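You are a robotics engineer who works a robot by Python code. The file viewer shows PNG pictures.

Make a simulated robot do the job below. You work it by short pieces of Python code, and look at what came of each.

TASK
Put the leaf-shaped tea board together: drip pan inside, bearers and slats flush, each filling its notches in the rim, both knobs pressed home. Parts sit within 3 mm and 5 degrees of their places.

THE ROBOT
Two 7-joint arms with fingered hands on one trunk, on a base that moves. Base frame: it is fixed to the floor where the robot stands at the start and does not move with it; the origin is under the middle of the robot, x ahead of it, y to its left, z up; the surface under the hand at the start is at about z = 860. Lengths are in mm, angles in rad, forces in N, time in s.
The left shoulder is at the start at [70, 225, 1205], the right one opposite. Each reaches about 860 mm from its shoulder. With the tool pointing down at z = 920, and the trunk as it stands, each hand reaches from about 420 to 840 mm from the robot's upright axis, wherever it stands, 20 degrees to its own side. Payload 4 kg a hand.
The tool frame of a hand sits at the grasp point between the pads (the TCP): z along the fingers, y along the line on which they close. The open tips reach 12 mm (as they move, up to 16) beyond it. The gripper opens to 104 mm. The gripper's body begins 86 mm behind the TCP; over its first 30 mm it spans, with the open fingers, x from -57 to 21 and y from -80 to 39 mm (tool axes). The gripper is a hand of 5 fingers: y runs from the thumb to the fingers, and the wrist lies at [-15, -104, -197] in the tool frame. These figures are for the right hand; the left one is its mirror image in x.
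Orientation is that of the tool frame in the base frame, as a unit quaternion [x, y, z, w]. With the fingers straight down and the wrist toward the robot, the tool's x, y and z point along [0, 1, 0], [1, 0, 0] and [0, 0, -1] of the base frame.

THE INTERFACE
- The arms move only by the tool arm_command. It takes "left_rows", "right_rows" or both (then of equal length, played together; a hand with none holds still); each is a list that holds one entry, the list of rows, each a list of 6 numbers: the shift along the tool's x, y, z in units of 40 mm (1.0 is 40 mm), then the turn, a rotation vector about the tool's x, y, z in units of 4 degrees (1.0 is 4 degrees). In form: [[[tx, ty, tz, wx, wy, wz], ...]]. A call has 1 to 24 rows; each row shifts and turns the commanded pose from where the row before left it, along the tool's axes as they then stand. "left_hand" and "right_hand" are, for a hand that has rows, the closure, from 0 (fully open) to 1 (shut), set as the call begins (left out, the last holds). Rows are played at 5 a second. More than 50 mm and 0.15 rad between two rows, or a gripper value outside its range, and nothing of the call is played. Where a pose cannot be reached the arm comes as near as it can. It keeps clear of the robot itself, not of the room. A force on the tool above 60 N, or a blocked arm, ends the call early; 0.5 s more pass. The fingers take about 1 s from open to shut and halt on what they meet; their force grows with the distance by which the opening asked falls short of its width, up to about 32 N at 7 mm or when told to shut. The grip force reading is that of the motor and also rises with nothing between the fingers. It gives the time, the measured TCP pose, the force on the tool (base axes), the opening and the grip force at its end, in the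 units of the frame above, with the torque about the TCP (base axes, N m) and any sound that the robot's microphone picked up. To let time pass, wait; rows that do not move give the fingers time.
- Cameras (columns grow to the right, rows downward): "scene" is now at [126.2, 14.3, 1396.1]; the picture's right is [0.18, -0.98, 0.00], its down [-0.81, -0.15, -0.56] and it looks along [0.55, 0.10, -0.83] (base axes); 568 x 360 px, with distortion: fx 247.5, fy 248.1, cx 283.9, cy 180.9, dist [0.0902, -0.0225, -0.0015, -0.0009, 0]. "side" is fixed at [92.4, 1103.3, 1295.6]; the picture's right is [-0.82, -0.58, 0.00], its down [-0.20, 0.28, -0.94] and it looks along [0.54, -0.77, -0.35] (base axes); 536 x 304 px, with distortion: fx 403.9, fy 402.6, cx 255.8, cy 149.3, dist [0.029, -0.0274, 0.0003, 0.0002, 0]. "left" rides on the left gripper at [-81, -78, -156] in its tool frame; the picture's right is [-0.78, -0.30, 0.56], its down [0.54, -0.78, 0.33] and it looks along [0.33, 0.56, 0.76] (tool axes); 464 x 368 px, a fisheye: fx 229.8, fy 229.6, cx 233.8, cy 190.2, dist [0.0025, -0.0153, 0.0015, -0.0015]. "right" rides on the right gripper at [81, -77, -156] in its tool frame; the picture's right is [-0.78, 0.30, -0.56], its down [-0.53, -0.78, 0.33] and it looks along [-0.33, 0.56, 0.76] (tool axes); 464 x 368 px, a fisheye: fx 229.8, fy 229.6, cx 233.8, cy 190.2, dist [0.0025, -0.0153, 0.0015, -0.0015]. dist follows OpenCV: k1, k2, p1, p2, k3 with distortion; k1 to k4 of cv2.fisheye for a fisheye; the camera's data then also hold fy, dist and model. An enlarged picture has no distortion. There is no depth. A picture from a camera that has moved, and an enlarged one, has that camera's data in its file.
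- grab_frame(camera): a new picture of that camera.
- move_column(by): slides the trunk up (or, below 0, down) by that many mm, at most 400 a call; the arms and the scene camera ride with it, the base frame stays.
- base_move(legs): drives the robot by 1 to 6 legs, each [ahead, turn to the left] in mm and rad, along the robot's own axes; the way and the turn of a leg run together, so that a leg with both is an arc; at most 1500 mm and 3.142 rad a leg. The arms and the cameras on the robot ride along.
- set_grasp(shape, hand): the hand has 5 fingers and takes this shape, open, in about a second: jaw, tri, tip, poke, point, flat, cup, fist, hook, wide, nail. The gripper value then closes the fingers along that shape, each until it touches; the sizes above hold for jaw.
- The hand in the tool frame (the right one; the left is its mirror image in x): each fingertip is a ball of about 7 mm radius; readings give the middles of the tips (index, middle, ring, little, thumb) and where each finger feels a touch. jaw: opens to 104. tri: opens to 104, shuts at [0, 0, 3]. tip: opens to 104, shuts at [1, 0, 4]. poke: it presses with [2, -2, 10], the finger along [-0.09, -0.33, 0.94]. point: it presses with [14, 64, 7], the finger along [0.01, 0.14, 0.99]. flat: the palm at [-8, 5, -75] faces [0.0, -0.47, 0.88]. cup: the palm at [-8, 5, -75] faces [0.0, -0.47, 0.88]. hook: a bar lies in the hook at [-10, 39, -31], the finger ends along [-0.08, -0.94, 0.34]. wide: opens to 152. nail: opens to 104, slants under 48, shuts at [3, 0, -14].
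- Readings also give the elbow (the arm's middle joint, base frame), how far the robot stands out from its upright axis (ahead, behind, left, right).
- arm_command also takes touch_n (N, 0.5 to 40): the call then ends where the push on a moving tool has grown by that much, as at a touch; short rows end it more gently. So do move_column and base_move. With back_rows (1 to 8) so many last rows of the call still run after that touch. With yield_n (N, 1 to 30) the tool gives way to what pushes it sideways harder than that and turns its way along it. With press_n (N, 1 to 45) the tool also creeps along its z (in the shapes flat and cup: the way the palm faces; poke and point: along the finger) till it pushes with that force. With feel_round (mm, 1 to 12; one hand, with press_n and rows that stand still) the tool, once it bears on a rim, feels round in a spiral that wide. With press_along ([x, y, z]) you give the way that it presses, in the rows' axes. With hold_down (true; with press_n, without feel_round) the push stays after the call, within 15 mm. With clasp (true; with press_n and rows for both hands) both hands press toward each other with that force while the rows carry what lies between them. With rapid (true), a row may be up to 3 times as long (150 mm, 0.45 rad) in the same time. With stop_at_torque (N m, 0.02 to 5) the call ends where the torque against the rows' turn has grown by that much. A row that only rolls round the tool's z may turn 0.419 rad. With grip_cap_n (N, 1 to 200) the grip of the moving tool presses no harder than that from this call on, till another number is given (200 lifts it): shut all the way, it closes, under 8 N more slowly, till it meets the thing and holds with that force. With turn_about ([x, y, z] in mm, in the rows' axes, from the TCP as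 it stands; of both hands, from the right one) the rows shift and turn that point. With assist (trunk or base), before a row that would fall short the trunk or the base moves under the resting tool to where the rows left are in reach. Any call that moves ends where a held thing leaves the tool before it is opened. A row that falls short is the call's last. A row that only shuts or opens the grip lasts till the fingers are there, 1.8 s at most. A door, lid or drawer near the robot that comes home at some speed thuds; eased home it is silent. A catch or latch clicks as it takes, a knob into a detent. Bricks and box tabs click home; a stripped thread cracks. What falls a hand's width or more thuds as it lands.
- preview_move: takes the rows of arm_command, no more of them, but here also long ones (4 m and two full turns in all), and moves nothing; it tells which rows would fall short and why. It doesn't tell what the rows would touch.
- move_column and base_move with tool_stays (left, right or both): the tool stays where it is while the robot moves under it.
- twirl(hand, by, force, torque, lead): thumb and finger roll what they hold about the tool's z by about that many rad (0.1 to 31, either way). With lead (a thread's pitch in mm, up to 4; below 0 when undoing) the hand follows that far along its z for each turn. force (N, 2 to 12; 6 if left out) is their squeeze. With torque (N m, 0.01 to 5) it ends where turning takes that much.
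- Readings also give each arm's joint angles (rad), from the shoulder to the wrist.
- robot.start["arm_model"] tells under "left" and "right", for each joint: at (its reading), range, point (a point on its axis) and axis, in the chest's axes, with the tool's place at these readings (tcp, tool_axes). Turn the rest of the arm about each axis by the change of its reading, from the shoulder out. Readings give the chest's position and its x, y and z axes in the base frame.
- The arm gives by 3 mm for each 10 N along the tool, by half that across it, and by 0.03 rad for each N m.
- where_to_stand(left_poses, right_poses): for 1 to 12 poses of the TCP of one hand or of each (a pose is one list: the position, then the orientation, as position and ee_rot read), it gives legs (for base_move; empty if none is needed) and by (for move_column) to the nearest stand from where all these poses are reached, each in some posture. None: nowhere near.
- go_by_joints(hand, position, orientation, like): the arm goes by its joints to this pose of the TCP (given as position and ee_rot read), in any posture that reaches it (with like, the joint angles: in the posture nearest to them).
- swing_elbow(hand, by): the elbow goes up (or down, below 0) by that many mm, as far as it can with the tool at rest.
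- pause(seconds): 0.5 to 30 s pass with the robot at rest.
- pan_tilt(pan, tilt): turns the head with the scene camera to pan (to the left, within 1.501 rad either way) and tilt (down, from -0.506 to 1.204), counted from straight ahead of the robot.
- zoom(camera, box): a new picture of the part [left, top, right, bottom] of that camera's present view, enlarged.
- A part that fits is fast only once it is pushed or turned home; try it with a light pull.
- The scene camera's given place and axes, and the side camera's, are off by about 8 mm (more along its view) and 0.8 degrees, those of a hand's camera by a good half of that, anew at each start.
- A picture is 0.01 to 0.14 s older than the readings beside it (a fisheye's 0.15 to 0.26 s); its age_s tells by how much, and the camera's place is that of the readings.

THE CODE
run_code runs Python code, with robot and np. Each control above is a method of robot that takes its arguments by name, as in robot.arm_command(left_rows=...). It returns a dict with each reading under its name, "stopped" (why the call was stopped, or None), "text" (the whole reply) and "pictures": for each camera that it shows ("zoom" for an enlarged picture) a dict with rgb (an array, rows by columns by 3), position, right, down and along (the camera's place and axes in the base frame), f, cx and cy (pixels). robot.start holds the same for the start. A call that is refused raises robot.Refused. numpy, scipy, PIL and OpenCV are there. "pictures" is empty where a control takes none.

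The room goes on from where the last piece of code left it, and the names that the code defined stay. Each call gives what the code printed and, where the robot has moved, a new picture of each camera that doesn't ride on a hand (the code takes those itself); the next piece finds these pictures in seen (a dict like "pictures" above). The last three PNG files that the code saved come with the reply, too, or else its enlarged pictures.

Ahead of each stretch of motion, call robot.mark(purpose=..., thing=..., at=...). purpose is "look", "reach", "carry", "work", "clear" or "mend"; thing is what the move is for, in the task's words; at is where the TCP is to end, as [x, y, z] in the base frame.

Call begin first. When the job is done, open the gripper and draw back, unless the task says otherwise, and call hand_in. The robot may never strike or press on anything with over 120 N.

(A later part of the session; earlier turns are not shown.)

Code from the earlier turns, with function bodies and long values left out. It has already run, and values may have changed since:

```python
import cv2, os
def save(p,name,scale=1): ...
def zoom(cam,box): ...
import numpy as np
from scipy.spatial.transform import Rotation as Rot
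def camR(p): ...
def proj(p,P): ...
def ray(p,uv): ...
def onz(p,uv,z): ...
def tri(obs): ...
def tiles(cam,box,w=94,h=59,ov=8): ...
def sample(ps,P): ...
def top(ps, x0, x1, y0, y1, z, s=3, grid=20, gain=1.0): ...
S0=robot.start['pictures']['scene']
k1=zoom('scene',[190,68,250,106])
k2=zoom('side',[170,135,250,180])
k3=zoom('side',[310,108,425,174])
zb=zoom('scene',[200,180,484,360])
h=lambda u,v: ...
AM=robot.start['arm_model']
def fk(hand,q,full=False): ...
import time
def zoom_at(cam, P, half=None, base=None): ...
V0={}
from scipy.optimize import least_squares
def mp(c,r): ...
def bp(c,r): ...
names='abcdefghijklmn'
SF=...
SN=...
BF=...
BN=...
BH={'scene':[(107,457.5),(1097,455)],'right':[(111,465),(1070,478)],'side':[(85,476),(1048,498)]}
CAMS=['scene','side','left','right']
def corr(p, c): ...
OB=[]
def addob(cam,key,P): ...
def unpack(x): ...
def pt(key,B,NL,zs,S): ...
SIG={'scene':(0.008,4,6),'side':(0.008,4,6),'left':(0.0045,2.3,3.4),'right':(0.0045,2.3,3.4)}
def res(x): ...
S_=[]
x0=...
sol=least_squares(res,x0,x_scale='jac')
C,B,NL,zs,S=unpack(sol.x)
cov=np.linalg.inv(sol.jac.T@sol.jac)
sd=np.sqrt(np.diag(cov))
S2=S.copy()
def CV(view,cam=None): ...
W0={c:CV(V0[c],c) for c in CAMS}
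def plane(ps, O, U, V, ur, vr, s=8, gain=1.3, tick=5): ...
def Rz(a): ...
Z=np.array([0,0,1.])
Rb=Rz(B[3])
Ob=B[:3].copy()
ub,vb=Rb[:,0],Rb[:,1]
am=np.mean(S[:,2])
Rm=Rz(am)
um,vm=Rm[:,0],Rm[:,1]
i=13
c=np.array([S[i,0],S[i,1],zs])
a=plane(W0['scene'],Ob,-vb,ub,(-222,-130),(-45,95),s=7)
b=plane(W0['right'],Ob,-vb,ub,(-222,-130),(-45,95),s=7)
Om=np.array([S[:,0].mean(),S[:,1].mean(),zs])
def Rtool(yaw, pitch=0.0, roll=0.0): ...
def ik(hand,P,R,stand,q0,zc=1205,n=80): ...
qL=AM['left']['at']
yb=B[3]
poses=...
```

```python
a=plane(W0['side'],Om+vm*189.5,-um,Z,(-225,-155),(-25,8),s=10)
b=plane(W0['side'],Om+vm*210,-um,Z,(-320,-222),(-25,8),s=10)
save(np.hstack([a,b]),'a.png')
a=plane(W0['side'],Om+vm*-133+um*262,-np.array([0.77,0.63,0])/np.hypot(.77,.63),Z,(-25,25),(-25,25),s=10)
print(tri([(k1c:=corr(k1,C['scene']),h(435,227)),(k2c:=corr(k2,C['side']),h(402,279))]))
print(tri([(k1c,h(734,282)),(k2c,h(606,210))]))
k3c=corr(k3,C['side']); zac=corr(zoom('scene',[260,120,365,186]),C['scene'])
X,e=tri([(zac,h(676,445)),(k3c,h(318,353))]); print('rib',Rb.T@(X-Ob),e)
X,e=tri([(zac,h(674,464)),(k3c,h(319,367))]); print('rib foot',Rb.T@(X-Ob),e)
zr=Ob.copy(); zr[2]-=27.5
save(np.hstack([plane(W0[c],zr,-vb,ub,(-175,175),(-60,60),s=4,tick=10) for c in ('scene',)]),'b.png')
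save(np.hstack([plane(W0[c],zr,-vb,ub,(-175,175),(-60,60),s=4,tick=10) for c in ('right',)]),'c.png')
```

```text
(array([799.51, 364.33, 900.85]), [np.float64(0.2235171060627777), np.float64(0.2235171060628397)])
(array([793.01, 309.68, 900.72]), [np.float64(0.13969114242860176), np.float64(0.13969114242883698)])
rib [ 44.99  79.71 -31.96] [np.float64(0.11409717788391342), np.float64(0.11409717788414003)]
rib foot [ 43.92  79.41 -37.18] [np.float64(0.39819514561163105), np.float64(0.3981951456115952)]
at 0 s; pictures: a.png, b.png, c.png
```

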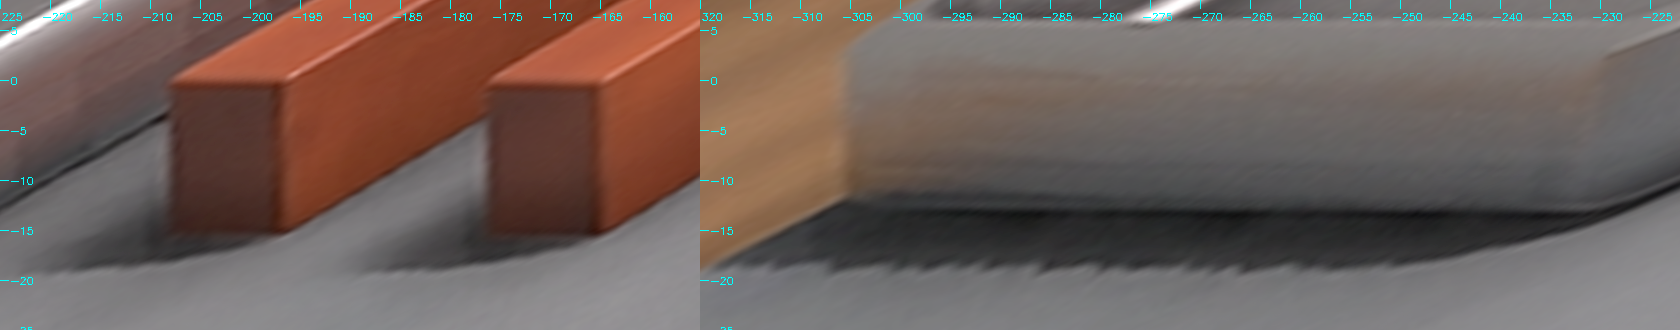

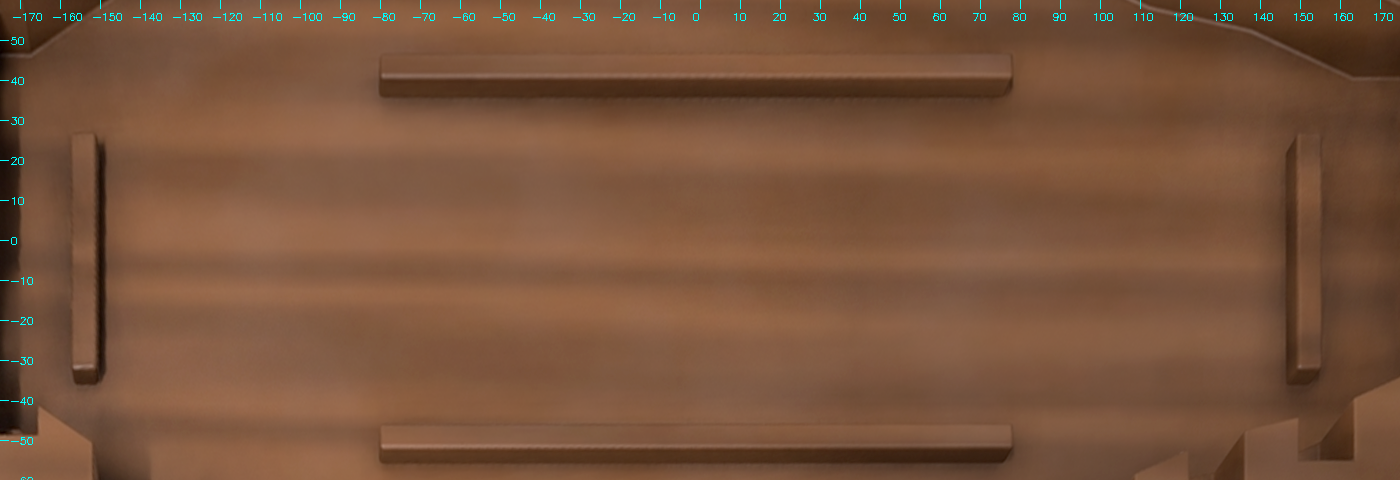

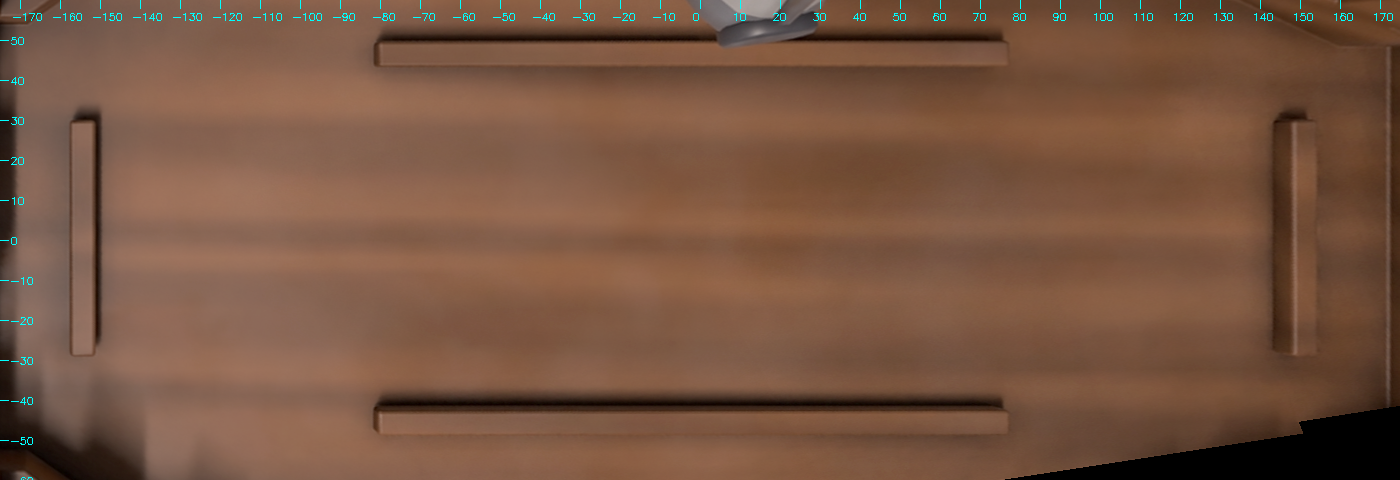

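```python
def line_xz(obs):
    A=[];b=[]
    for p,uv in obs:
        d=ray(p,uv); n=np.cross(d[0],d[1]); n/=np.linalg.norm(n); A.append([n[0],n[2]]); b.append(n@p['position']-n[1]*(-100))
    return np.linalg.solve(A,b)
zbc,zcc=corr(zb,C['scene']),corr(zc:=zoom('side',[268,152,536,304]),C['side'])
print('low shelf',line_xz([(zbc,[h(365,462),h(1000,585)]),(zcc,[h(738,300),h(590,580)])]))
print('mid shelf',line_xz([(zbc,[h(365,383),h(1100,520)]),(zcc,[h(783,62),h(465,522)])]))
Rc=corr(R0:=robot.start['pictures']['right'],C['right']); Sd=corr(robot.start['pictures']['side'],C['side']); Sc=corr(S0,C['scene'])
print('sheet top',tri([(Rc,h(455,42)),(Sd,(238,60))]),'sheet foot',tri([(Rc,h(238,345)),(Sd,(277,150)),(Sc,(283,119))]))
save(np.vstack([plane(W0[c],Om+[0,0,3.5],-vm,um,(-215,110),(215,320),s=4,tick=10) for c in ('scene','left','side')]),'a.png')
seeds=[qL,[0.4,0.76,-0.73,1.94,0.98,-1.06,-0.24],[0.9,0.6,-0.9,1.2,1.0,-0.8,0.2]]
def best(hand,P,R,stand,zc,seeds):
    o=[ik(hand,P,R,stand,s,zc) for s in seeds]; return min(o,key=lambda t:t[1]-t[2].min())
poses={'pan':(Om+267*um+60*vm,Rtool(am)),'panP':(Ob-[0,0,20],Rtool(yb)),'bearP':(Ob-30*ub,Rtool(yb)),
 'nA':(np.r_[S[13,:2],883],Rtool(am-np.pi/2,.1)),'mA':(np.r_[S[12,:2],883],Rtool(am-np.pi/2,.1)),'aA':(np.r_[S[0,:2],883],Rtool(am-np.pi/2,.1)),
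 'p1':(Ob+169*vb,Rtool(yb-np.pi/2,.1)),'p14':(Ob-169*vb,Rtool(yb-np.pi/2,.1))}
for stand,zc in [((45,235,-0.5),1205),((45,235,-0.6),1205),((45,235,-0.6),1250),((45,235,-0.7),1250)]:
    print(stand,zc)
    for k,(P,R) in poses.items():
        q,e,m,el=best('left',P,R,stand,zc,seeds); print('  ',k,round(e,1),q,'marg',round(m.min(),2),m.argmin()+1,'elbow',el.round())
```

```text
low shelf [359.91  77.04]
mid shelf [322.03 588.11]
sheet top (array([ 858.23,  118.88, 1122.71]), [np.float64(0.47396002697465867), np.float64(0.4739600269746438)]) sheet foot (array([705.94, 121.77, 862.58]), [np.float64(1.2839340280101446), np.float64(2.749051068738265), np.float64(1.8947114436514392)])
(45, 235, -0.5) 1205
   pan 0.0 [ 0.57  1.33 -0.69  1.18  1.3  -0.76  0.21] marg 1.15 4 elbow [ 421.  647. 1136.]
   panP 0.0 [ 1.36 -0.02 -1.69  1.36  0.78 -1.64  1.93] marg 0.37 6 elbow [ 483.  221. 1134.]
   bearP 0.0 [ 1.49 -0.06 -1.8   1.44  0.94 -1.63  2.05] marg 0.34 2 elbow [ 482.  208. 1174.]
   nA 0.0 [ 1.82  1.79 -2.21  0.88  2.38 -1.54 -2.27] marg 0.35 3 elbow [ 325.  709. 1180.]
   mA 0.0 [ 1.81  1.87 -2.13  1.08  2.29 -1.48 -2.14] marg 0.44 3 elbow [ 302.  716. 1176.]
   aA 0.0 [-0.26  1.1   0.11  2.15  1.49 -1.14 -0.83] marg 0.37 4 elbow [ 339.  667. 1058.]
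   p1 0.0 [ 0.79  0.71 -0.95  2.02  1.   -1.19 -0.06] marg 0.49 4 elbow [ 480.  484. 1029.]
   p14 0.0 [ 1.34 -0.35 -1.44  0.49  1.37 -0.83 -0.32] marg 0.05 2 elbow [ 410.  141. 1137.]
(45, 235, -0.6) 1205
   pan 0.0 [ 0.35  1.54 -0.73  1.23  1.52 -0.57  0.23] marg 1.03 2 elbow [ 434.  640. 1188.]
   panP 0.0 [ 1.4   0.11 -1.73  1.47  0.83 -1.65  2.02] marg 0.36 6 elbow [ 507.  211. 1145.]
   bearP 0.0 [ 1.53  0.06 -1.84  1.55  0.98 -1.64  2.14] marg 0.37 6 elbow [ 502.  195. 1187.]
   nA 0.0 [ 2.08  1.99 -2.11  0.85  2.04 -1.7  -2.22] marg 0.31 6 elbow [ 323.  691. 1138.]
   mA 0.0 [ 1.98  2.05 -2.06  1.06  2.08 -1.61 -2.11] marg 0.4 6 elbow [ 300.  698. 1143.]
   aA 0.0 [-0.48  0.91  0.44  2.19  1.44 -1.29 -0.89] marg 0.32 4 elbow [ 318.  642. 1023.]
   p1 0.0 [ 0.68  0.84 -0.85  2.1   0.99 -1.18 -0.02] marg 0.41 4 elbow [ 492.  486. 1033.]
   p14 0.0 [ 1.29 -0.13 -1.37  0.77  1.18 -0.88 -0.13] marg 0.27 2 elbow [ 452.  152. 1120.]
(45, 235, -0.6) 1250
   pan 0.0 [ 0.33  1.45 -0.74  1.16  1.49 -0.52  0.21] marg 1.12 2 elbow [ 439.  633. 1205.]
   panP 0.0 [ 1.08  0.1  -1.45  1.41  0.45 -1.73  1.82] marg 0.27 6 elbow [ 478.  227. 1096.]
   bearP 0.0 [ 1.27  0.08 -1.67  1.49  0.7  -1.72  2.03] marg 0.28 6 elbow [ 493.  208. 1151.]
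   nA 0.0 [ 2.41  2.04 -2.25  0.74  1.82 -1.73 -2.27] marg 0.27 6 elbow [ 334.  676. 1142.]
   mA 0.0 [ 2.25  2.09 -2.22  0.98  1.93 -1.63 -2.15] marg 0.35 3 elbow [ 307.  686. 1148.]
   aA 0.0 [-0.47  0.84  0.35  2.12  1.36 -1.25 -0.98] marg 0.39 4 elbow [ 304.  633. 1049.]
   p1 0.0 [ 0.55  0.79 -0.81  2.04  0.91 -1.12 -0.1 ] marg 0.47 4 elbow [ 471.  488. 1051.]
   p14 0.0 [ 1.23 -0.17 -1.38  0.67  1.18 -0.81 -0.19] marg 0.23 2 elbow [ 438.  147. 1145.]
(45, 235, -0.7) 1250
   pan 0.0 [ 0.26  1.63 -0.97  1.18  1.87 -0.31  0.09] marg 0.94 2 elbow [ 464.  608. 1255.]
   panP 0.0 [ 1.05  0.23 -1.41  1.52  0.45 -1.78  1.86] marg 0.22 6 elbow [ 497.  221. 1092.]
   bearP 0.0 [ 1.3   0.2  -1.7   1.59  0.75 -1.74  2.11] marg 0.27 6 elbow [ 514.  196. 1160.]
   nA 0.0 [ 2.26  2.1  -2.09  0.67  1.82 -1.76 -2.35] marg 0.25 6 elbow [ 348.  658. 1147.]
   mA 0.0 [ 2.13  2.18 -2.08  0.93  1.93 -1.66 -2.21] marg 0.35 6 elbow [ 316.  668. 1150.]
   aA 0.0 [-0.57  0.65  0.57  2.15  1.34 -1.37 -1.05] marg 0.36 4 elbow [ 283.  602. 1027.]
   p1 0.0 [ 0.41  0.9  -0.68  2.12  0.9  -1.1  -0.06] marg 0.39 4 elbow [ 481.  490. 1059.]
   p14 0.0 [ 1.17  0.01 -1.28  0.89  1.02 -0.88 -0.07] marg 0.42 2 elbow [ 468.  154. 1126.]
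at 0 s; pictures: a.png
```

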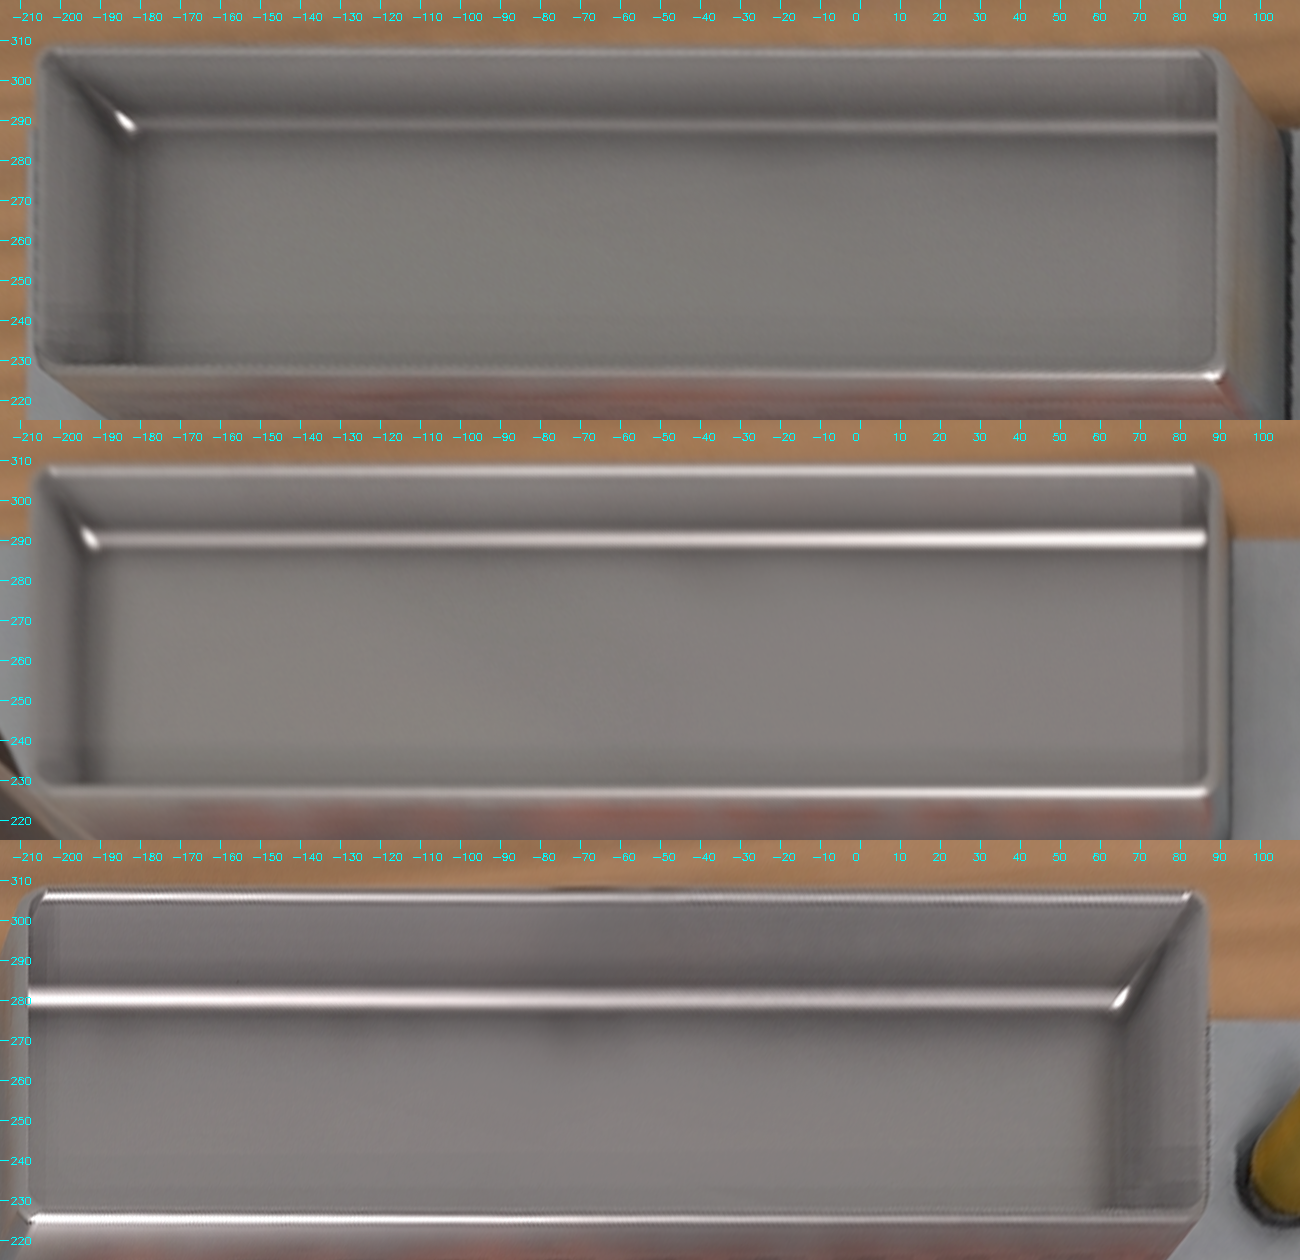

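```python
Ppan=Om+267.5*um+59.5*vm
robot.mark(purpose='reach',thing='drip pan',at=[float(Ppan[0]),float(Ppan[1]),880.])
a0=float(np.arctan2(232,48))
r=robot.base_move(legs=[[0,a0],[float(np.hypot(232,48)),0],[0,-a0-0.62]])
print(r['text'])
```

```text
clock: 9.6
left_position: [661.6, 375.8, 1146.3]
left_ee_rot: [0.896, 0.444, 0.001, -0.001]
left_contact_force: [0.2, -0.1, 0.5]
left_ft_torque: [0.01, 0.02, 0.01]
left_grip_width: 103.5
left_gripper_force: 0.2
left_shape: jaw
left_fingertips: [[-5.6, 58.1, 2.9], [10.9, 59.5, 4.8], [28.3, 60.2, -0.2], [42.6, 57.4, -19.4], [-0.2, -59.1, 2.4]]
left_joint angles: [-0.12, 1.276, 0.874, 2.009, 1.415, -1.738, 0.208]
left_elbow: [443.2, 617.0, 1125.4]
right_position: [535.4, -153.2, 1091.9]
right_ee_rot: [0.897, 0.443, -0.001, 0.0]
right_contact_force: [-0.7, -0.4, 0.6]
right_ft_torque: [0.0, 0.02, 0.03]
right_grip_width: 103.8
right_gripper_force: 0.2
right_shape: jaw
right_fingertips: [[5.9, 58.0, 2.9], [-10.6, 58.9, 4.0], [-28.2, 58.7, -0.3], [-43.2, 57.1, -18.7], [0.3, -59.0, 2.2]]
right_joint angles: [1.524, 0.283, -1.251, 1.536, -2.234, 1.621, -2.016]
right_elbow: [185.2, -247.3, 1194.2]
trunk travel left (down, up): [-700.0, 240.0]
robot x, y, heading: [54.9, 226.5, -0.656]
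stands out: [689.0, 270.0, 609.0, 371.0]
chest position: [55.9, 227.7, 1205.0]
chest axes: [[0.7945, -0.6072, -0.0003], [0.6072, 0.7945, 0.0002], [0.0001, -0.0004, 1.0]]
head pan, tilt: [0.183, 0.972]
at 10 s; pictures: scene, side
```

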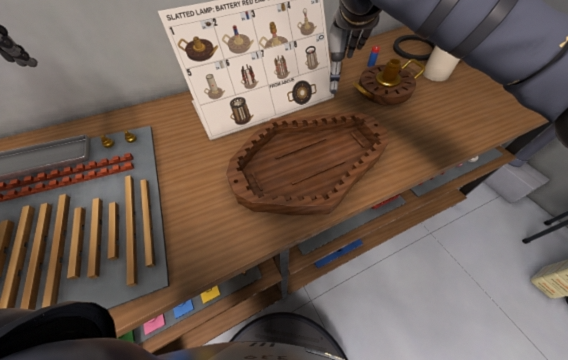

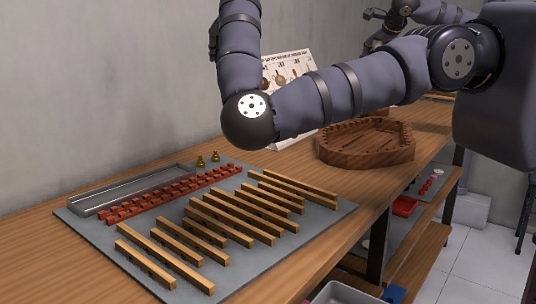

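```python
def grab(cam): return robot.grab_frame(camera=cam)['pictures'][cam]
def cover(cam,pts,base=None,margin=14,maxn=30):
    # 6x tiles covering the 3D points
    if base is None: base=grab(cam)
    bc=corr(base,C[cam]); H,W=base['rgb'].shape[:2]; pts=np.asarray(pts,float).reshape(-1,3)
    cz=(pts-bc['position'])@camR(bc)[2]/np.linalg.norm(pts-bc['position'],axis=1)
    uv=proj(bc,pts); ok=(uv[:,0]>4)&(uv[:,0]<W-4)&(uv[:,1]>4)&(uv[:,1]<H-4)&(cz>0.42)
    pts=pts[ok]; uv=uv[ok]; out=[]; w=int(W/6); hh=int(H/6); left=np.ones(len(pts),bool)
    while left.any() and len(out)<maxn:
        i=np.where(left)[0][np.argmin(uv[left][:,0])]
        m=5; sel=left&(uv[:,0]<uv[i,0]+w-2*m)&(abs(uv[:,1]-uv[i,1])<hh-2*m)
        vs=uv[sel][:,1]; t0=max(vs.min(),uv[i,1]-(hh-2*m)); t1=min(vs.max(),t0+hh-2*m); 
        sel&=(uv[:,1]>=t0)&(uv[:,1]<=t1); cu=(uv[sel][:,0].min()+uv[sel][:,0].max())/2; cv=(t0+t1)/2
        l=int(np.clip(cu-w/2,0,W-w)); t=int(np.clip(cv-hh/2,0,H-hh))
        z=zoom(cam,[l,t,l+w,t+hh]); out.append(z); q=proj(corr(z,C[cam]),pts); Hz,Wz=z['rgb'].shape[:2]
        left&=~((q[:,0]>margin)&(q[:,0]<Wz-margin)&(q[:,1]>margin)&(q[:,1]<Hz-margin)); left[i]=False
    return out
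LN=np.array([132,168,204,228,252,276,264,240,216,192,180,156,144,120.])
SLOT=dict(zip('cnkgfmbhaidelj',range(14)))
DIM=dict(nw=13.1,nl=1.0,sw=11.8,sl=-0.4,sh=15.6,bn=190.5,bl=379.6)
def board_edges(D):
    E=[] # (mid, dir, normal, half length) in the board frame (u,v,0)
    for i in range(14):
        v=(6.5-i)*26; L=(LN[i]+D['nl'])/2
        for s in (1,-1):
            E.append(([s*L,v,0],[0,1,0],[s,0,0],4))
            for t in (1,-1): E.append(([s*(L-4),v+t*D['nw']/2,0],[1,0,0],[0,t,0],2.2))
    for t in (1,-1):
        for s in (1,-1):
            E.append(([s*30,t*D['bn'],0],[1,0,0],[0,t,0],4))
            for q in (1,-1): E.append(([s*30+q*D['nw']/2,t*(D['bn']-4),0],[0,1,0],[q,0,0],2.2))
    return [np.array([e[k] for e in E],float) for k in range(4)]
def bar_edges(L,w,step=24,skip=0):
    E=[]
    for s in (1,-1):
        E.append(([s*L/2,0,0],[0,1,0],[s,0,0],3.5))
        for u in np.linspace(-L/2+7,L/2-7,max(2,int(L/step)+1)):
            if abs(u)>=skip: E.append(([u,s*w/2,0],[1,0,0],[0,s,0],4))
    return [np.array([e[k] for e in E],float) for k in range(4)]
def bearer_edges(D):
    E=[]
    for s in (1,-1):
        E.append(([s*D['bl']/2,0,0],[0,1,0],[s,0,0],3.5))
        for k in range(-7,8): E.append(([k*26,s*D['sw']/2,0],[1,0,0],[0,s,0],4))
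        for k in range(0,7):
            for q in (1,-1): E.append(([s*(13+26*k+q*D['nw']/2),0,0],[0,1,0],[-s*q,0,0],3.5))
    return [np.array([e[k] for e in E],float) for k in range(4)]
def find_edges(tl,E,P,R,rng=1.5,minstr=10,test=None):
    # tl corrected tiles; returns index, observed 3D point on the model plane, strength
    M=E[0]@R.T+P; Dv=E[1]@R.T; N=E[2]@R.T; o=tl[0]['position']; idx=[];X=[];ST=[]
    uvs=np.array([proj(t,M) for t in tl]); sz=np.array([t['rgb'].shape[1::-1] for t in tl])[:,None,:]
    mg=np.minimum(uvs,sz-1-uvs).min(-1); bt=mg.argmax(0); al=camR(tl[0])[2]
    for k in range(len(M)):
        t=tl[bt[k]]
        if mg[bt[k],k]<9 or (M[k]-o)@al<=0: continue
        a=proj(t,[M[k],M[k]+Dv[k],M[k]+N[k]]); d=a[1]-a[0]; dl=np.linalg.norm(d); n=np.array([-d[1],d[0]])/dl; sc=(a[2]-a[0])@n
        if sc<0: n=-n; sc=-sc
        if sc<0.35: continue
        rp=max(rng*sc,2.0); wv=1.8
        ss=np.arange(-np.ceil(rp+4),np.ceil(rp+4)+.01,0.25); tt=np.linspace(-E[3][k],E[3][k],11)
        G=(a[0]+tt[:,None,None]*d+ss[None,:,None]*n).astype(np.float32)
        pr=cv2.remap(np.ascontiguousarray(t['rgb']),G[...,0],G[...,1],cv2.INTER_LINEAR,borderMode=cv2.BORDER_REPLICATE).astype(float).mean(0)
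        kx=np.arange(-16,17)*0.25; ker=kx*np.exp(-kx**2/(2*1.3**2)); ker/=ker[kx>0].sum()
        g=np.stack([np.correlate(pr[:,c],ker,'same') for c in range(3)],1); gm=np.linalg.norm(g,axis=1); gm[abs(ss)>rp+.3]=0
        j=gm.argmax()
        if gm[j]<minstr or gm[j-1]==0 or gm[j+1]==0: continue
        if test is not None and not test(pr[max(j-12,0)],pr[min(j+12,len(pr)-1)]): continue
        off=ss[j]+0.25*0.5*(gm[j-1]-gm[j+1])/(gm[j-1]-2*gm[j]+gm[j+1])
        idx.append(k); X.append(camR(t)@ray(t,a[0]+off*n)[0]); ST.append(gm[j])
    return np.array(idx,int),np.array(X).reshape(-1,3),np.array(ST)
def edge_res(cam_p,E,P,R,idx,dc):
    d=dc@camR(cam_p); M=E[0][idx]@R.T+P; Dv=E[1][idx]@R.T; n=np.cross(d,Dv); n/=np.linalg.norm(n,axis=1,keepdims=True)
    n*=np.sign(np.sum(n*(E[2][idx]@R.T),1))[:,None]
    return np.sum((cam_p['position']-M)*n,1)
def wood(a,b): return a[0]>1.25*a[2] and b[0]>1.15*b[2]
def light(a,b): return a[0]>1.35*a[2] and a[0]>70
EB=board_edges(DIM); Bpts=EB[0]@Rb.T+Ob
Mpts=np.vstack([bar_edges(S[i,3],12)[0]@Rz(S[i,2]).T+[S[i,0],S[i,1],zs] for i in range(14)]+[bearer_edges(DIM)[0]@Rz(am+np.pi/2).T+Om+um*u for u in (170,202)])
V1={c:cover(c,np.vstack([Bpts,Mpts])) for c in ('scene','left','right')}
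print({k:len(v) for k,v in V1.items()})
save(top(CV(V1['scene'],'scene'),330,700,-360,160,B[2],s=2.4,gain=1.4),'a.png')
save(top(CV(V1['right'],'right'),330,700,-360,160,B[2],s=2.4,gain=1.4),'b.png')
save(top(CV(V1['left'],'left'),370,910,250,830,zs,s=1.8),'c.png')
```

```text
{'scene': 12, 'left': 11, 'right': 7}
at 10 s; pictures: a.png, b.png, c.png
```

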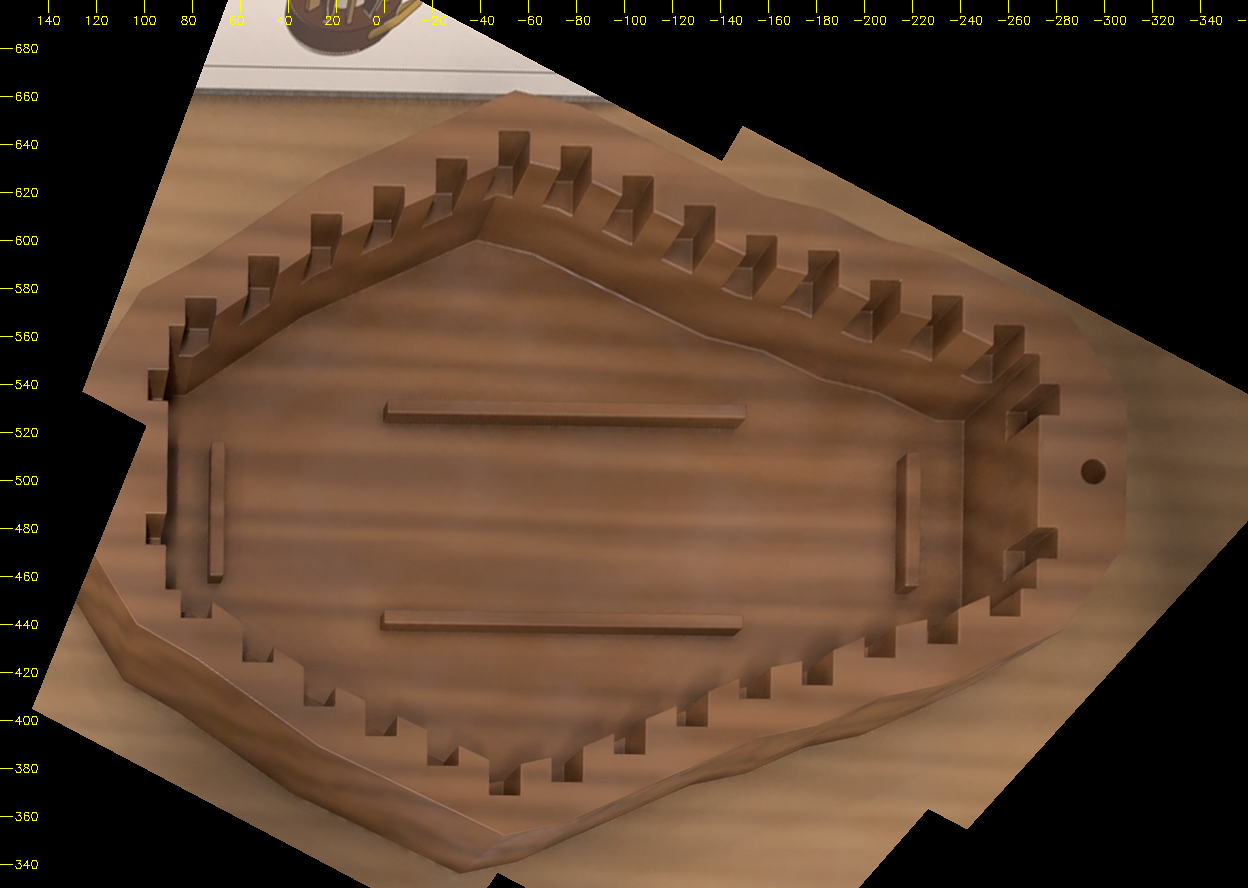

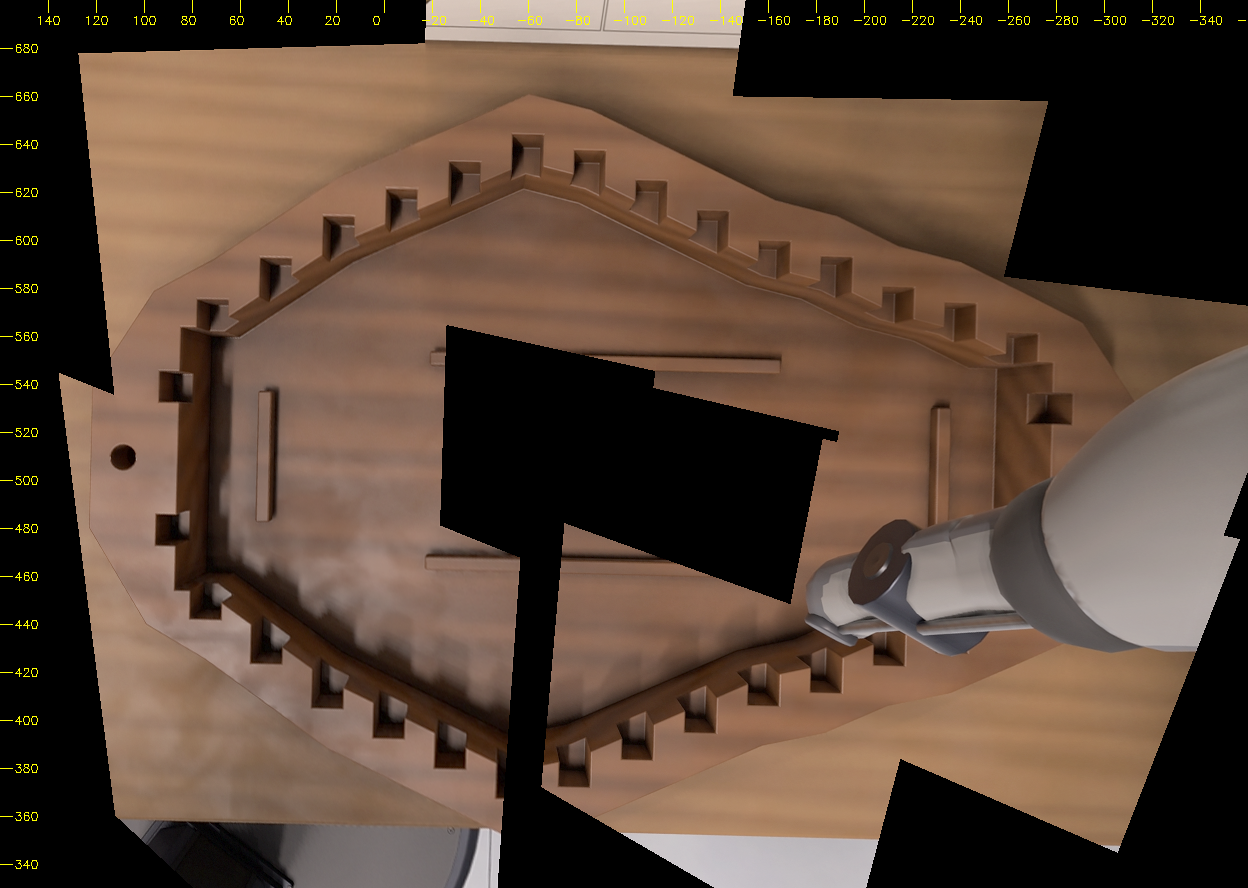

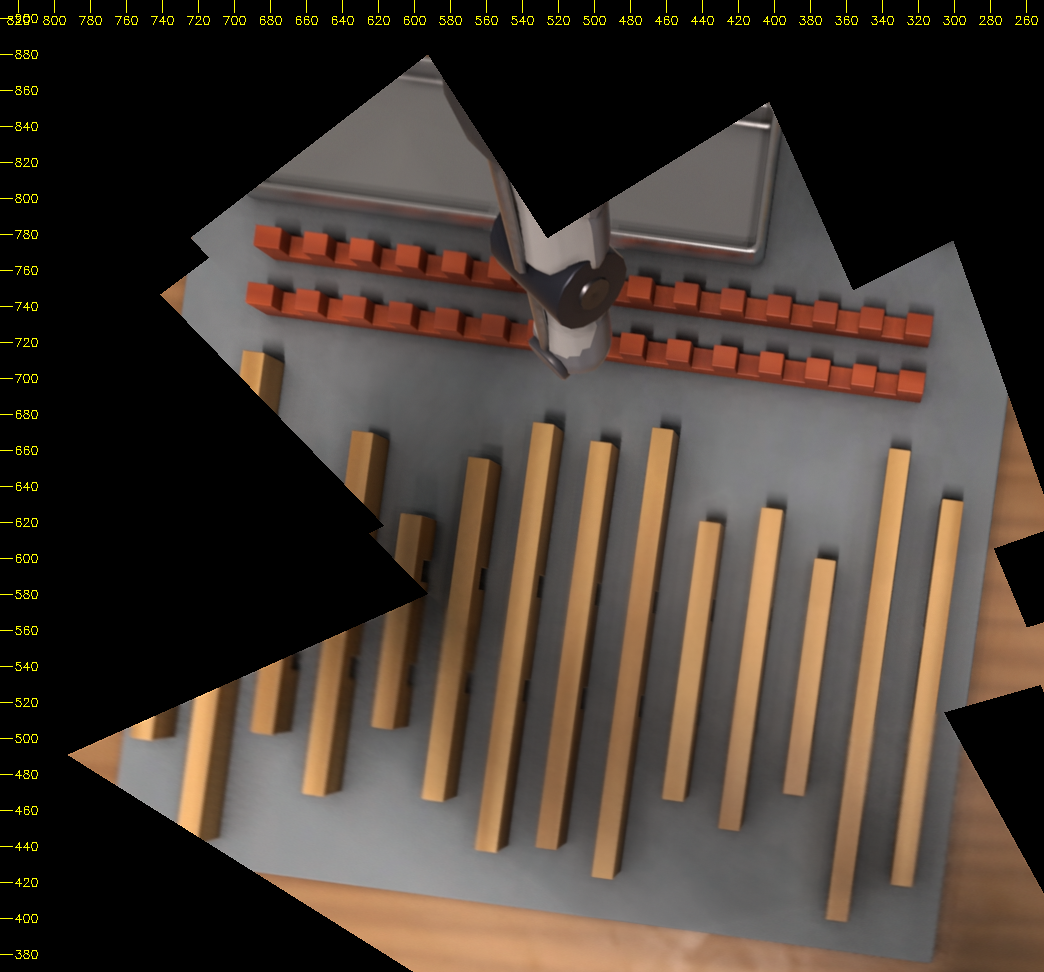

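```python
def rigid(p,T):
    # move camera p by rotvec T[:3] (about its centre, base axes) and shift T[3:]
    R=Rot.from_rotvec(T[:3]).as_matrix(); q=dict(p); q['right'],q['down'],q['along']=camR(p)@R.T; q['position']=p['position']+T[3:]; return q
def objs(st):
    D=st['D']; o={'board':(board_edges(D),st['B'][:3],Rz(st['B'][3]),wood)}
    for i in range(14): o[names[i]]=(bar_edges(LN[SLOT[names[i]]]+D['sl'],D['sw'],40),np.r_[st['S'][i,:2],st['zs']],Rz(st['S'][i,2]),light)
    for j in range(2): o['B%d'%j]=(bearer_edges(D),np.r_[st['BR'][j,:2],st['zs']],Rz(st['BR'][j,2]),light)
    return o
ST=dict(D=dict(DIM),B=B[:4].copy(),S=S[:,:3].copy(),zs=zs,BR=np.array([np.r_[(Om+um*u)[:2],am+np.pi/2] for u in (170.3,202.2)]))
def register(tl,ob,keys,rngs=(3,1.5,1.0),T0=None,sig=(0.003,3.0),verbose=False):
    T=np.zeros(6) if T0 is None else np.array(T0,float); Tp=T.copy()
    for rg in rngs:
        t2=[rigid(t,T) for t in tl]; ms={k:find_edges(t2,ob[k][0],ob[k][1],ob[k][2],rg,test=ob[k][3]) for k in keys}
        def f(T):
            c=rigid(tl[0],T); return np.concatenate([edge_res(c,*ob[k][:3],ms[k][0],ms[k][1])/0.15 for k in keys if len(ms[k][0])]+[(T-Tp)[:3]/sig[0]*.5,(T-Tp)[3:]/sig[1]*.5])
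        s=least_squares(f,T,loss='cauchy',f_scale=1.5 if rg<2 else 4,x_scale=[.002]*3+[1]*3); T=s.x
    r=s.fun[:-6]*0.15
    if verbose: print('n',len(r),'inl',(abs(r)<.35).sum(),'mad',np.median(abs(r)).round(3),'T',np.degrees(T[:3]),T[3:])
    return T,ms
ob=objs(ST); allk=list(ob); matk=allk[1:]
VIEWS=[] # dict(cam, raw, stand, ms)
for nm,V,cam,keys,T0 in [('0',V0,'scene',allk,None),('0',V0,'side',allk,None),('0',V0,'left',matk,None),('0',V0,'right',['board','a','b','B0','B1'],None),
     ('1',V1,'scene',allk,[0,0,0,0,1,0]),('1',V1,'left',matk,[0,0,0,0,5,0]),('1',V1,'right',['board'],[0,0,0,0,5.5,0])]:
    print(nm,cam,end=' '); T,ms=register(CV(V[cam],cam),ob,keys,T0=T0,verbose=True,rngs=(3,2,1.2,.8))
    VIEWS.append(dict(cam=cam,raw={k:v for k,v in V[cam][0].items() if k!='rgb'},stand=int(nm),ms=ms))
```

```text
0 scene n 394 inl 354 mad 0.118 T [-0.03 -0.11 -0.  ] [-1.06 -0.02 -0.5 ]
0 side n 392 inl 368 mad 0.1 T [ 0.05 -0.    0.09] [-1.88 -0.44  1.25]
0 left n 264 inl 251 mad 0.105 T [ 0.06 -0.26 -0.02] [-1.65 -0.65 -1.98]
0 right n 142 inl 109 mad 0.164 T [-0.05  0.08 -0.09] [0.7  0.39 0.33]
1 scene n 287 inl 263 mad 0.118 T [-0.05 -0.15 -0.01] [-4.09  1.51 -0.91]
1 left n 179 inl 164 mad 0.076 T [ 0.1  -0.31  0.53] [ 0.49  2.64 -1.96]
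1 right n 84 inl 76 mad 0.095 T [0.08 0.05 0.54] [-1.04  5.03  0.55]
at 10 s; pictures: none, as the robot has not moved
```

```python
DK=['nw','nl','sw','sl','bn','bl']
def BA(views,st,C0,stand_sig=(4,4,0.01),nv=(0.0008,0.35),extra=None,nx=0):
    def un(x):
        Cc={c:x[6*i:6*i+6] for i,c in enumerate(CAMS)}; k=24
        s=dict(B=x[k:k+4],zs=x[k+4],S=x[k+5:k+47].reshape(14,3),BR=x[k+47:k+53].reshape(2,3),D=dict(st['D'],**dict(zip(DK,x[k+53:k+59]))))
        k+=59; G=x[k:k+3]; k+=3; return Cc,s,G,x[k:k+6*len(views)].reshape(-1,6),x[k+6*len(views):]
    x0=np.r_[np.concatenate([C0[c] for c in CAMS]),st['B'],st['zs'],st['S'].ravel(),st['BR'].ravel(),[st['D'][k] for k in DK],np.zeros(3+6*len(views)+nx)]
    def cam_of(v,Cc,G,N):
        p=corr(v['raw'],Cc[v['cam']])
        if v['stand']==0: # the start's frame seen from the present stand's readings
            Rg=Rz(G[2]); c0=np.array([55,228,0.]); p=rigid(p,np.r_[0,0,G[2],Rg@(p['position']-c0)+c0+[G[0],G[1],0]-p['position']])
        return rigid(p,N)
    def f(x,split=False):
        Cc,s,G,N,ex=un(x); o=objs(s); r=[]
        for v,n in zip(views,N):
            c=cam_of(v,Cc,G,n); rr=np.concatenate([edge_res(c,*o[k][:3],m[0],m[1]) for k,m in v['ms'].items() if len(m[0])])
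            rr=rr/0.15; r.append(np.sign(rr)*np.sqrt(np.log1p((rr/1.5)**2))*1.5*0.5)
        pr=[np.r_[Cc[c][:3]/SIG[c][0],Cc[c][3:]/np.array([SIG[c][1],SIG[c][1],SIG[c][2]])] for c in CAMS]+[G/np.array(stand_sig),(N/np.array([nv[0]]*3+[nv[1]]*3)).ravel(),(s['S']-st['S']).ravel()/5]
        if extra: pr.append(extra(Cc,s,ex))
        return (r,pr) if split else np.concatenate(r+pr)
    sol=least_squares(f,x0,x_scale='jac',max_nfev=25); sd=np.sqrt(np.diag(np.linalg.inv(sol.jac.T@sol.jac)))
    Cc,s,G,N,ex=un(sol.x); r,pr=f(sol.x,True)
    print('cost',sol.cost,'prior',[round(float(p@p),1) for p in pr])
    for c in CAMS: print(c,np.degrees(Cc[c][:3]),Cc[c][3:])
    print('G',G[:2],np.degrees(G[2]),'B',s['B'][:3],np.degrees(s['B'][3]),'sd',sd[24:27],np.degrees(sd[27]),'zs',s['zs']); print({k:round(float(v),2) for k,v in s['D'].items()})
    return Cc,s,G,N,ex
t=time.time()
C1,ST1,G1,N1,_=BA(VIEWS,ST,C); print(np.c_[np.degrees(N1[:,:3]),N1[:,3:]],time.time()-t)
C2,ST2,G2,N2,_=BA(VIEWS,ST,C,stand_sig=(.01,.01,1e-5)); print(np.c_[np.degrees(N2[:,:3]),N2[:,3:]])
```

```text
cost 130.55959039134535 prior [10.5, 3.1, 3.6, 3.6, 0.5, 78.1, 1.9]
scene [0.03 0.53 0.87] [-4.94  7.54  3.99]
side [-0.07 -0.23 -0.4 ] [ 4.56  1.59 -4.74]
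left [-0.16 -0.2   0.09] [ 1.13  0.47 -5.05]
right [-0.25 -0.08 -0.34] [ 0.16 -1.63 -1.92]
G [1.98 0.04] -0.29610571101724664 B [502.27 -92.71 904.71] -1.1118524564737193 sd [1.47 1.02 1.72] 0.12274117644001975 zs 883.7367518571014
{'nw': 13.03, 'nl': 1.81, 'sw': 11.85, 'sl': -0.23, 'sh': 15.6, 'bn': 190.66, 'bl': 379.73}
[[ 0.01 -0.    0.14  0.23  0.72 -0.06]
 [-0.    0.    0.   -0.04 -0.   -0.01]
 [-0.04  0.11 -0.07 -0.67 -0.55  0.14]
 [-0.04 -0.04 -0.1   0.5  -0.17  0.06]
 [-0.01  0.01 -0.15 -0.64 -0.39  0.01]
 [-0.03 -0.11  0.08  0.82  0.04 -0.12]
 [ 0.06  0.02  0.11 -0.27  0.44 -0.03]] 29.00454092025757
cost 170.48349828609665 prior [12.1, 0.9, 6.4, 3.8, 0.0, 137.1, 5.0]
scene [0.03 0.61 0.98] [-3.14  8.82  2.99]
side [-0.07  0.02 -0.31] [ 2.43  0.27 -1.58]
left [-0.1  -0.16  0.2 ] [ 3.24 -0.74 -6.07]
right [-0.33 -0.05 -0.22] [ 2.38  0.79 -1.56]
G [ 0. -0.] -8.0265194482556e-05 B [500.   -93.98 904.82] -1.1051052755799042 sd [0.6  0.52 1.7 ] 0.0965419605592462 zs 883.8729077597288
{'nw': 13.02, 'nl': 1.83, 'sw': 11.85, 'sl': -0.22, 'sh': 15.6, 'bn': 190.68, 'bl': 379.72}
[[ 0.02  0.    0.    0.15  0.97 -0.07]
 [-0.    0.    0.   -0.02 -0.01 -0.  ]
 [-0.05  0.08 -0.21 -0.13 -0.62  0.16]
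 [-0.07 -0.04 -0.23  0.43 -0.64  0.04]
 [-0.02  0.01 -0.01 -0.75 -0.64  0.02]
 [-0.   -0.09  0.21  0.39  0.38 -0.15]
 [ 0.08  0.01  0.23  0.01  0.74 -0.  ]]
at 10 s; pictures: none, as the robot has not moved
```

```python
RD=r
def pose(rd,hand): return np.array(rd[hand+'_position'],float),Rot.from_quat(rd[hand+'_ee_rot']).as_matrix()
def tips(rd,hand):
    P,R=pose(rd,hand); return np.array(rd[hand+'_fingertips'])@R.T+P
def draw_ball(im,p,X,rad,col,sc=1):
    d=X-p['position']; d/=np.linalg.norm(d); a=np.cross(d,[0.3,.2,.9]); a/=np.linalg.norm(a); b=np.cross(d,a)
    th=np.linspace(0,2*np.pi,40); uv=proj(p,X+rad*(np.outer(np.cos(th),a)+np.outer(np.sin(th),b)))
    cv2.polylines(im,[(((uv+.5)*sc-.5)*16).astype(np.int32)],True,col,1,cv2.LINE_AA,4)
def big(p,sc=2,gain=1.3):
    im=cv2.resize(p['rgb'],None,fx=sc,fy=sc,interpolation=cv2.INTER_CUBIC); return np.ascontiguousarray((255*(im/255.)**(1/gain)).astype(np.uint8))
Tp=tips(RD,'left'); ims=[]
for k in (4,0):
    z=zoom_at('left',Tp[k]); im=big(z,1.5,1.6)
    for X in Tp:
        draw_ball(im,z,X,7,(255,0,0),1.5); draw_ball(im,corr(z,C1['left']),X,7,(0,255,0),1.5)
    ims.append(im)
save(np.hstack(ims),'a.png')
ims=[]
for k in (4,0):
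    z=zoom_at('scene',tips(RD,'right')[4] if k==4 else Tp[0]); im=big(z,1.3,1.8)
    for X in np.vstack([Tp,tips(RD,'right')]):
        draw_ball(im,z,X,7,(255,0,0),1.3); draw_ball(im,corr(z,C1['scene']),X,7,(0,255,0),1.3)
    ims.append(im)
save(np.hstack(ims),'b.png')
```

```text
at 10 s; pictures: a.png, b.png
```

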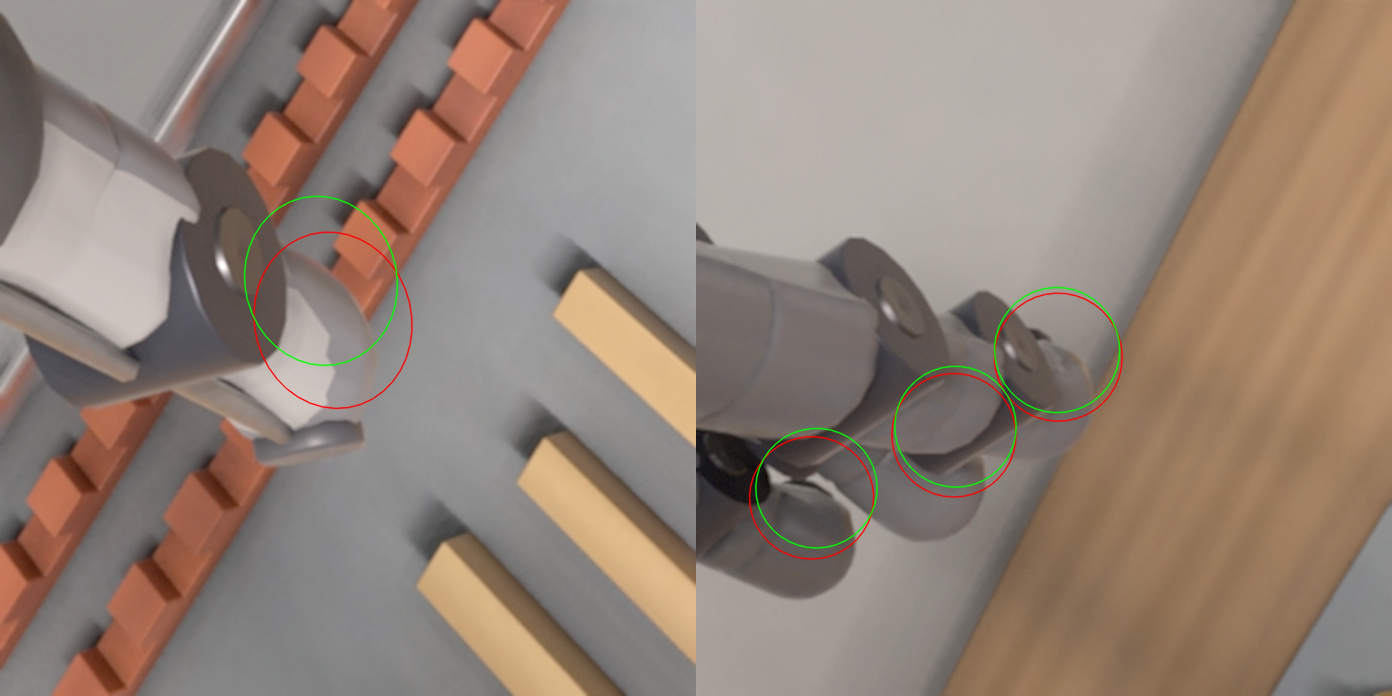

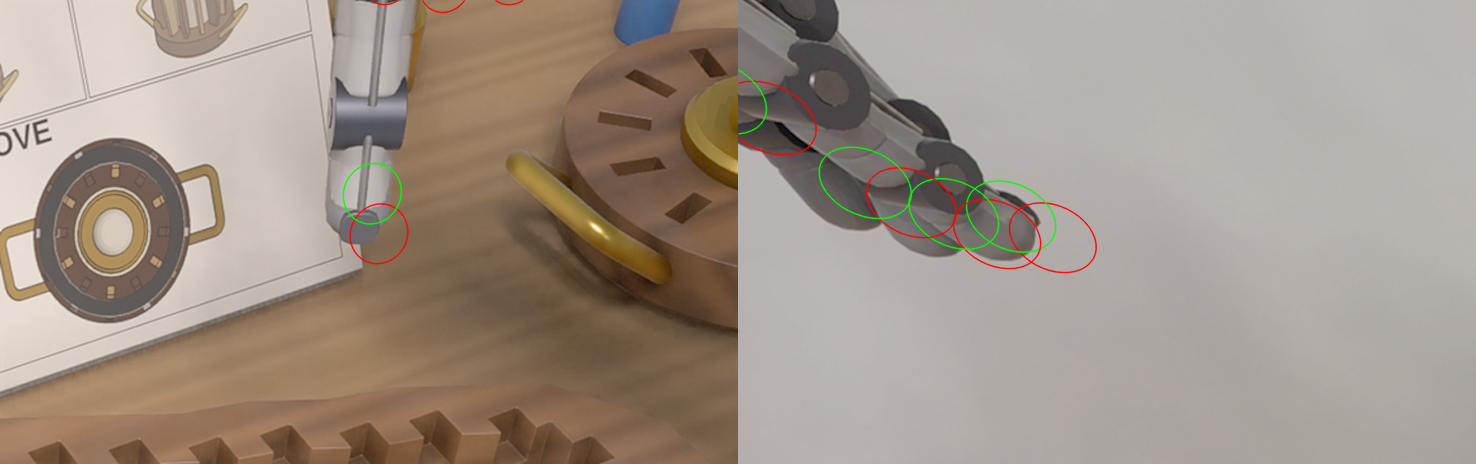

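```python
NOM={'left':np.array([[-5.8,58.5,3],[10.9,59.2,4.3],[28.2,59.7,0],[43,57.2,-19],[0,-59.4,2.2]])}; NOM['right']=NOM['left']*[-1,1,1]
def ntips(rd,hand):
    P,R=pose(rd,hand); return NOM[hand]@R.T+P
def look(p,X,half=22,n=400,gain=1.8):
    # undistorted view toward X, +-half mm at its distance
    o=p[0]['position'] if isinstance(p,list) else p['position']; p0=p[0] if isinstance(p,list) else p
    d=X-o; d/=np.linalg.norm(d); U=p0['right']-d*(p0['right']@d); U/=np.linalg.norm(U); V=np.cross(U,d)
    im=plane(p,X,U,V,(-half,half),(-half,half),s=n/2/half,gain=gain,tick=5); return im,U,V
FT=[]; ims=[]
for cam,hand,k in [('left','left',0),('left','left',1),('left','left',2),('left','left',4),('right','right',0),('right','right',1),('right','right',2),('right','right',4),('scene','left',0),('scene','left',1),('scene','right',4),('side','right',4)]:
    X=ntips(RD,hand)[k]; z=zoom_at(cam,X); im,U,V=look(z,X,half=17.5,n=350); cv2.circle(im,(175,175),70,(255,0,0),1); cv2.putText(im,'%s %s %d'%(cam,hand,k),(100,340),0,.5,(255,255,0),1)
    ims.append(im); FT.append((cam,hand,k,z,X,U,V))
save(np.vstack([np.hstack(ims[i:i+4]) for i in (0,4,8)]),'a.png')
```

```text
at 10 s; pictures: a.png
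```

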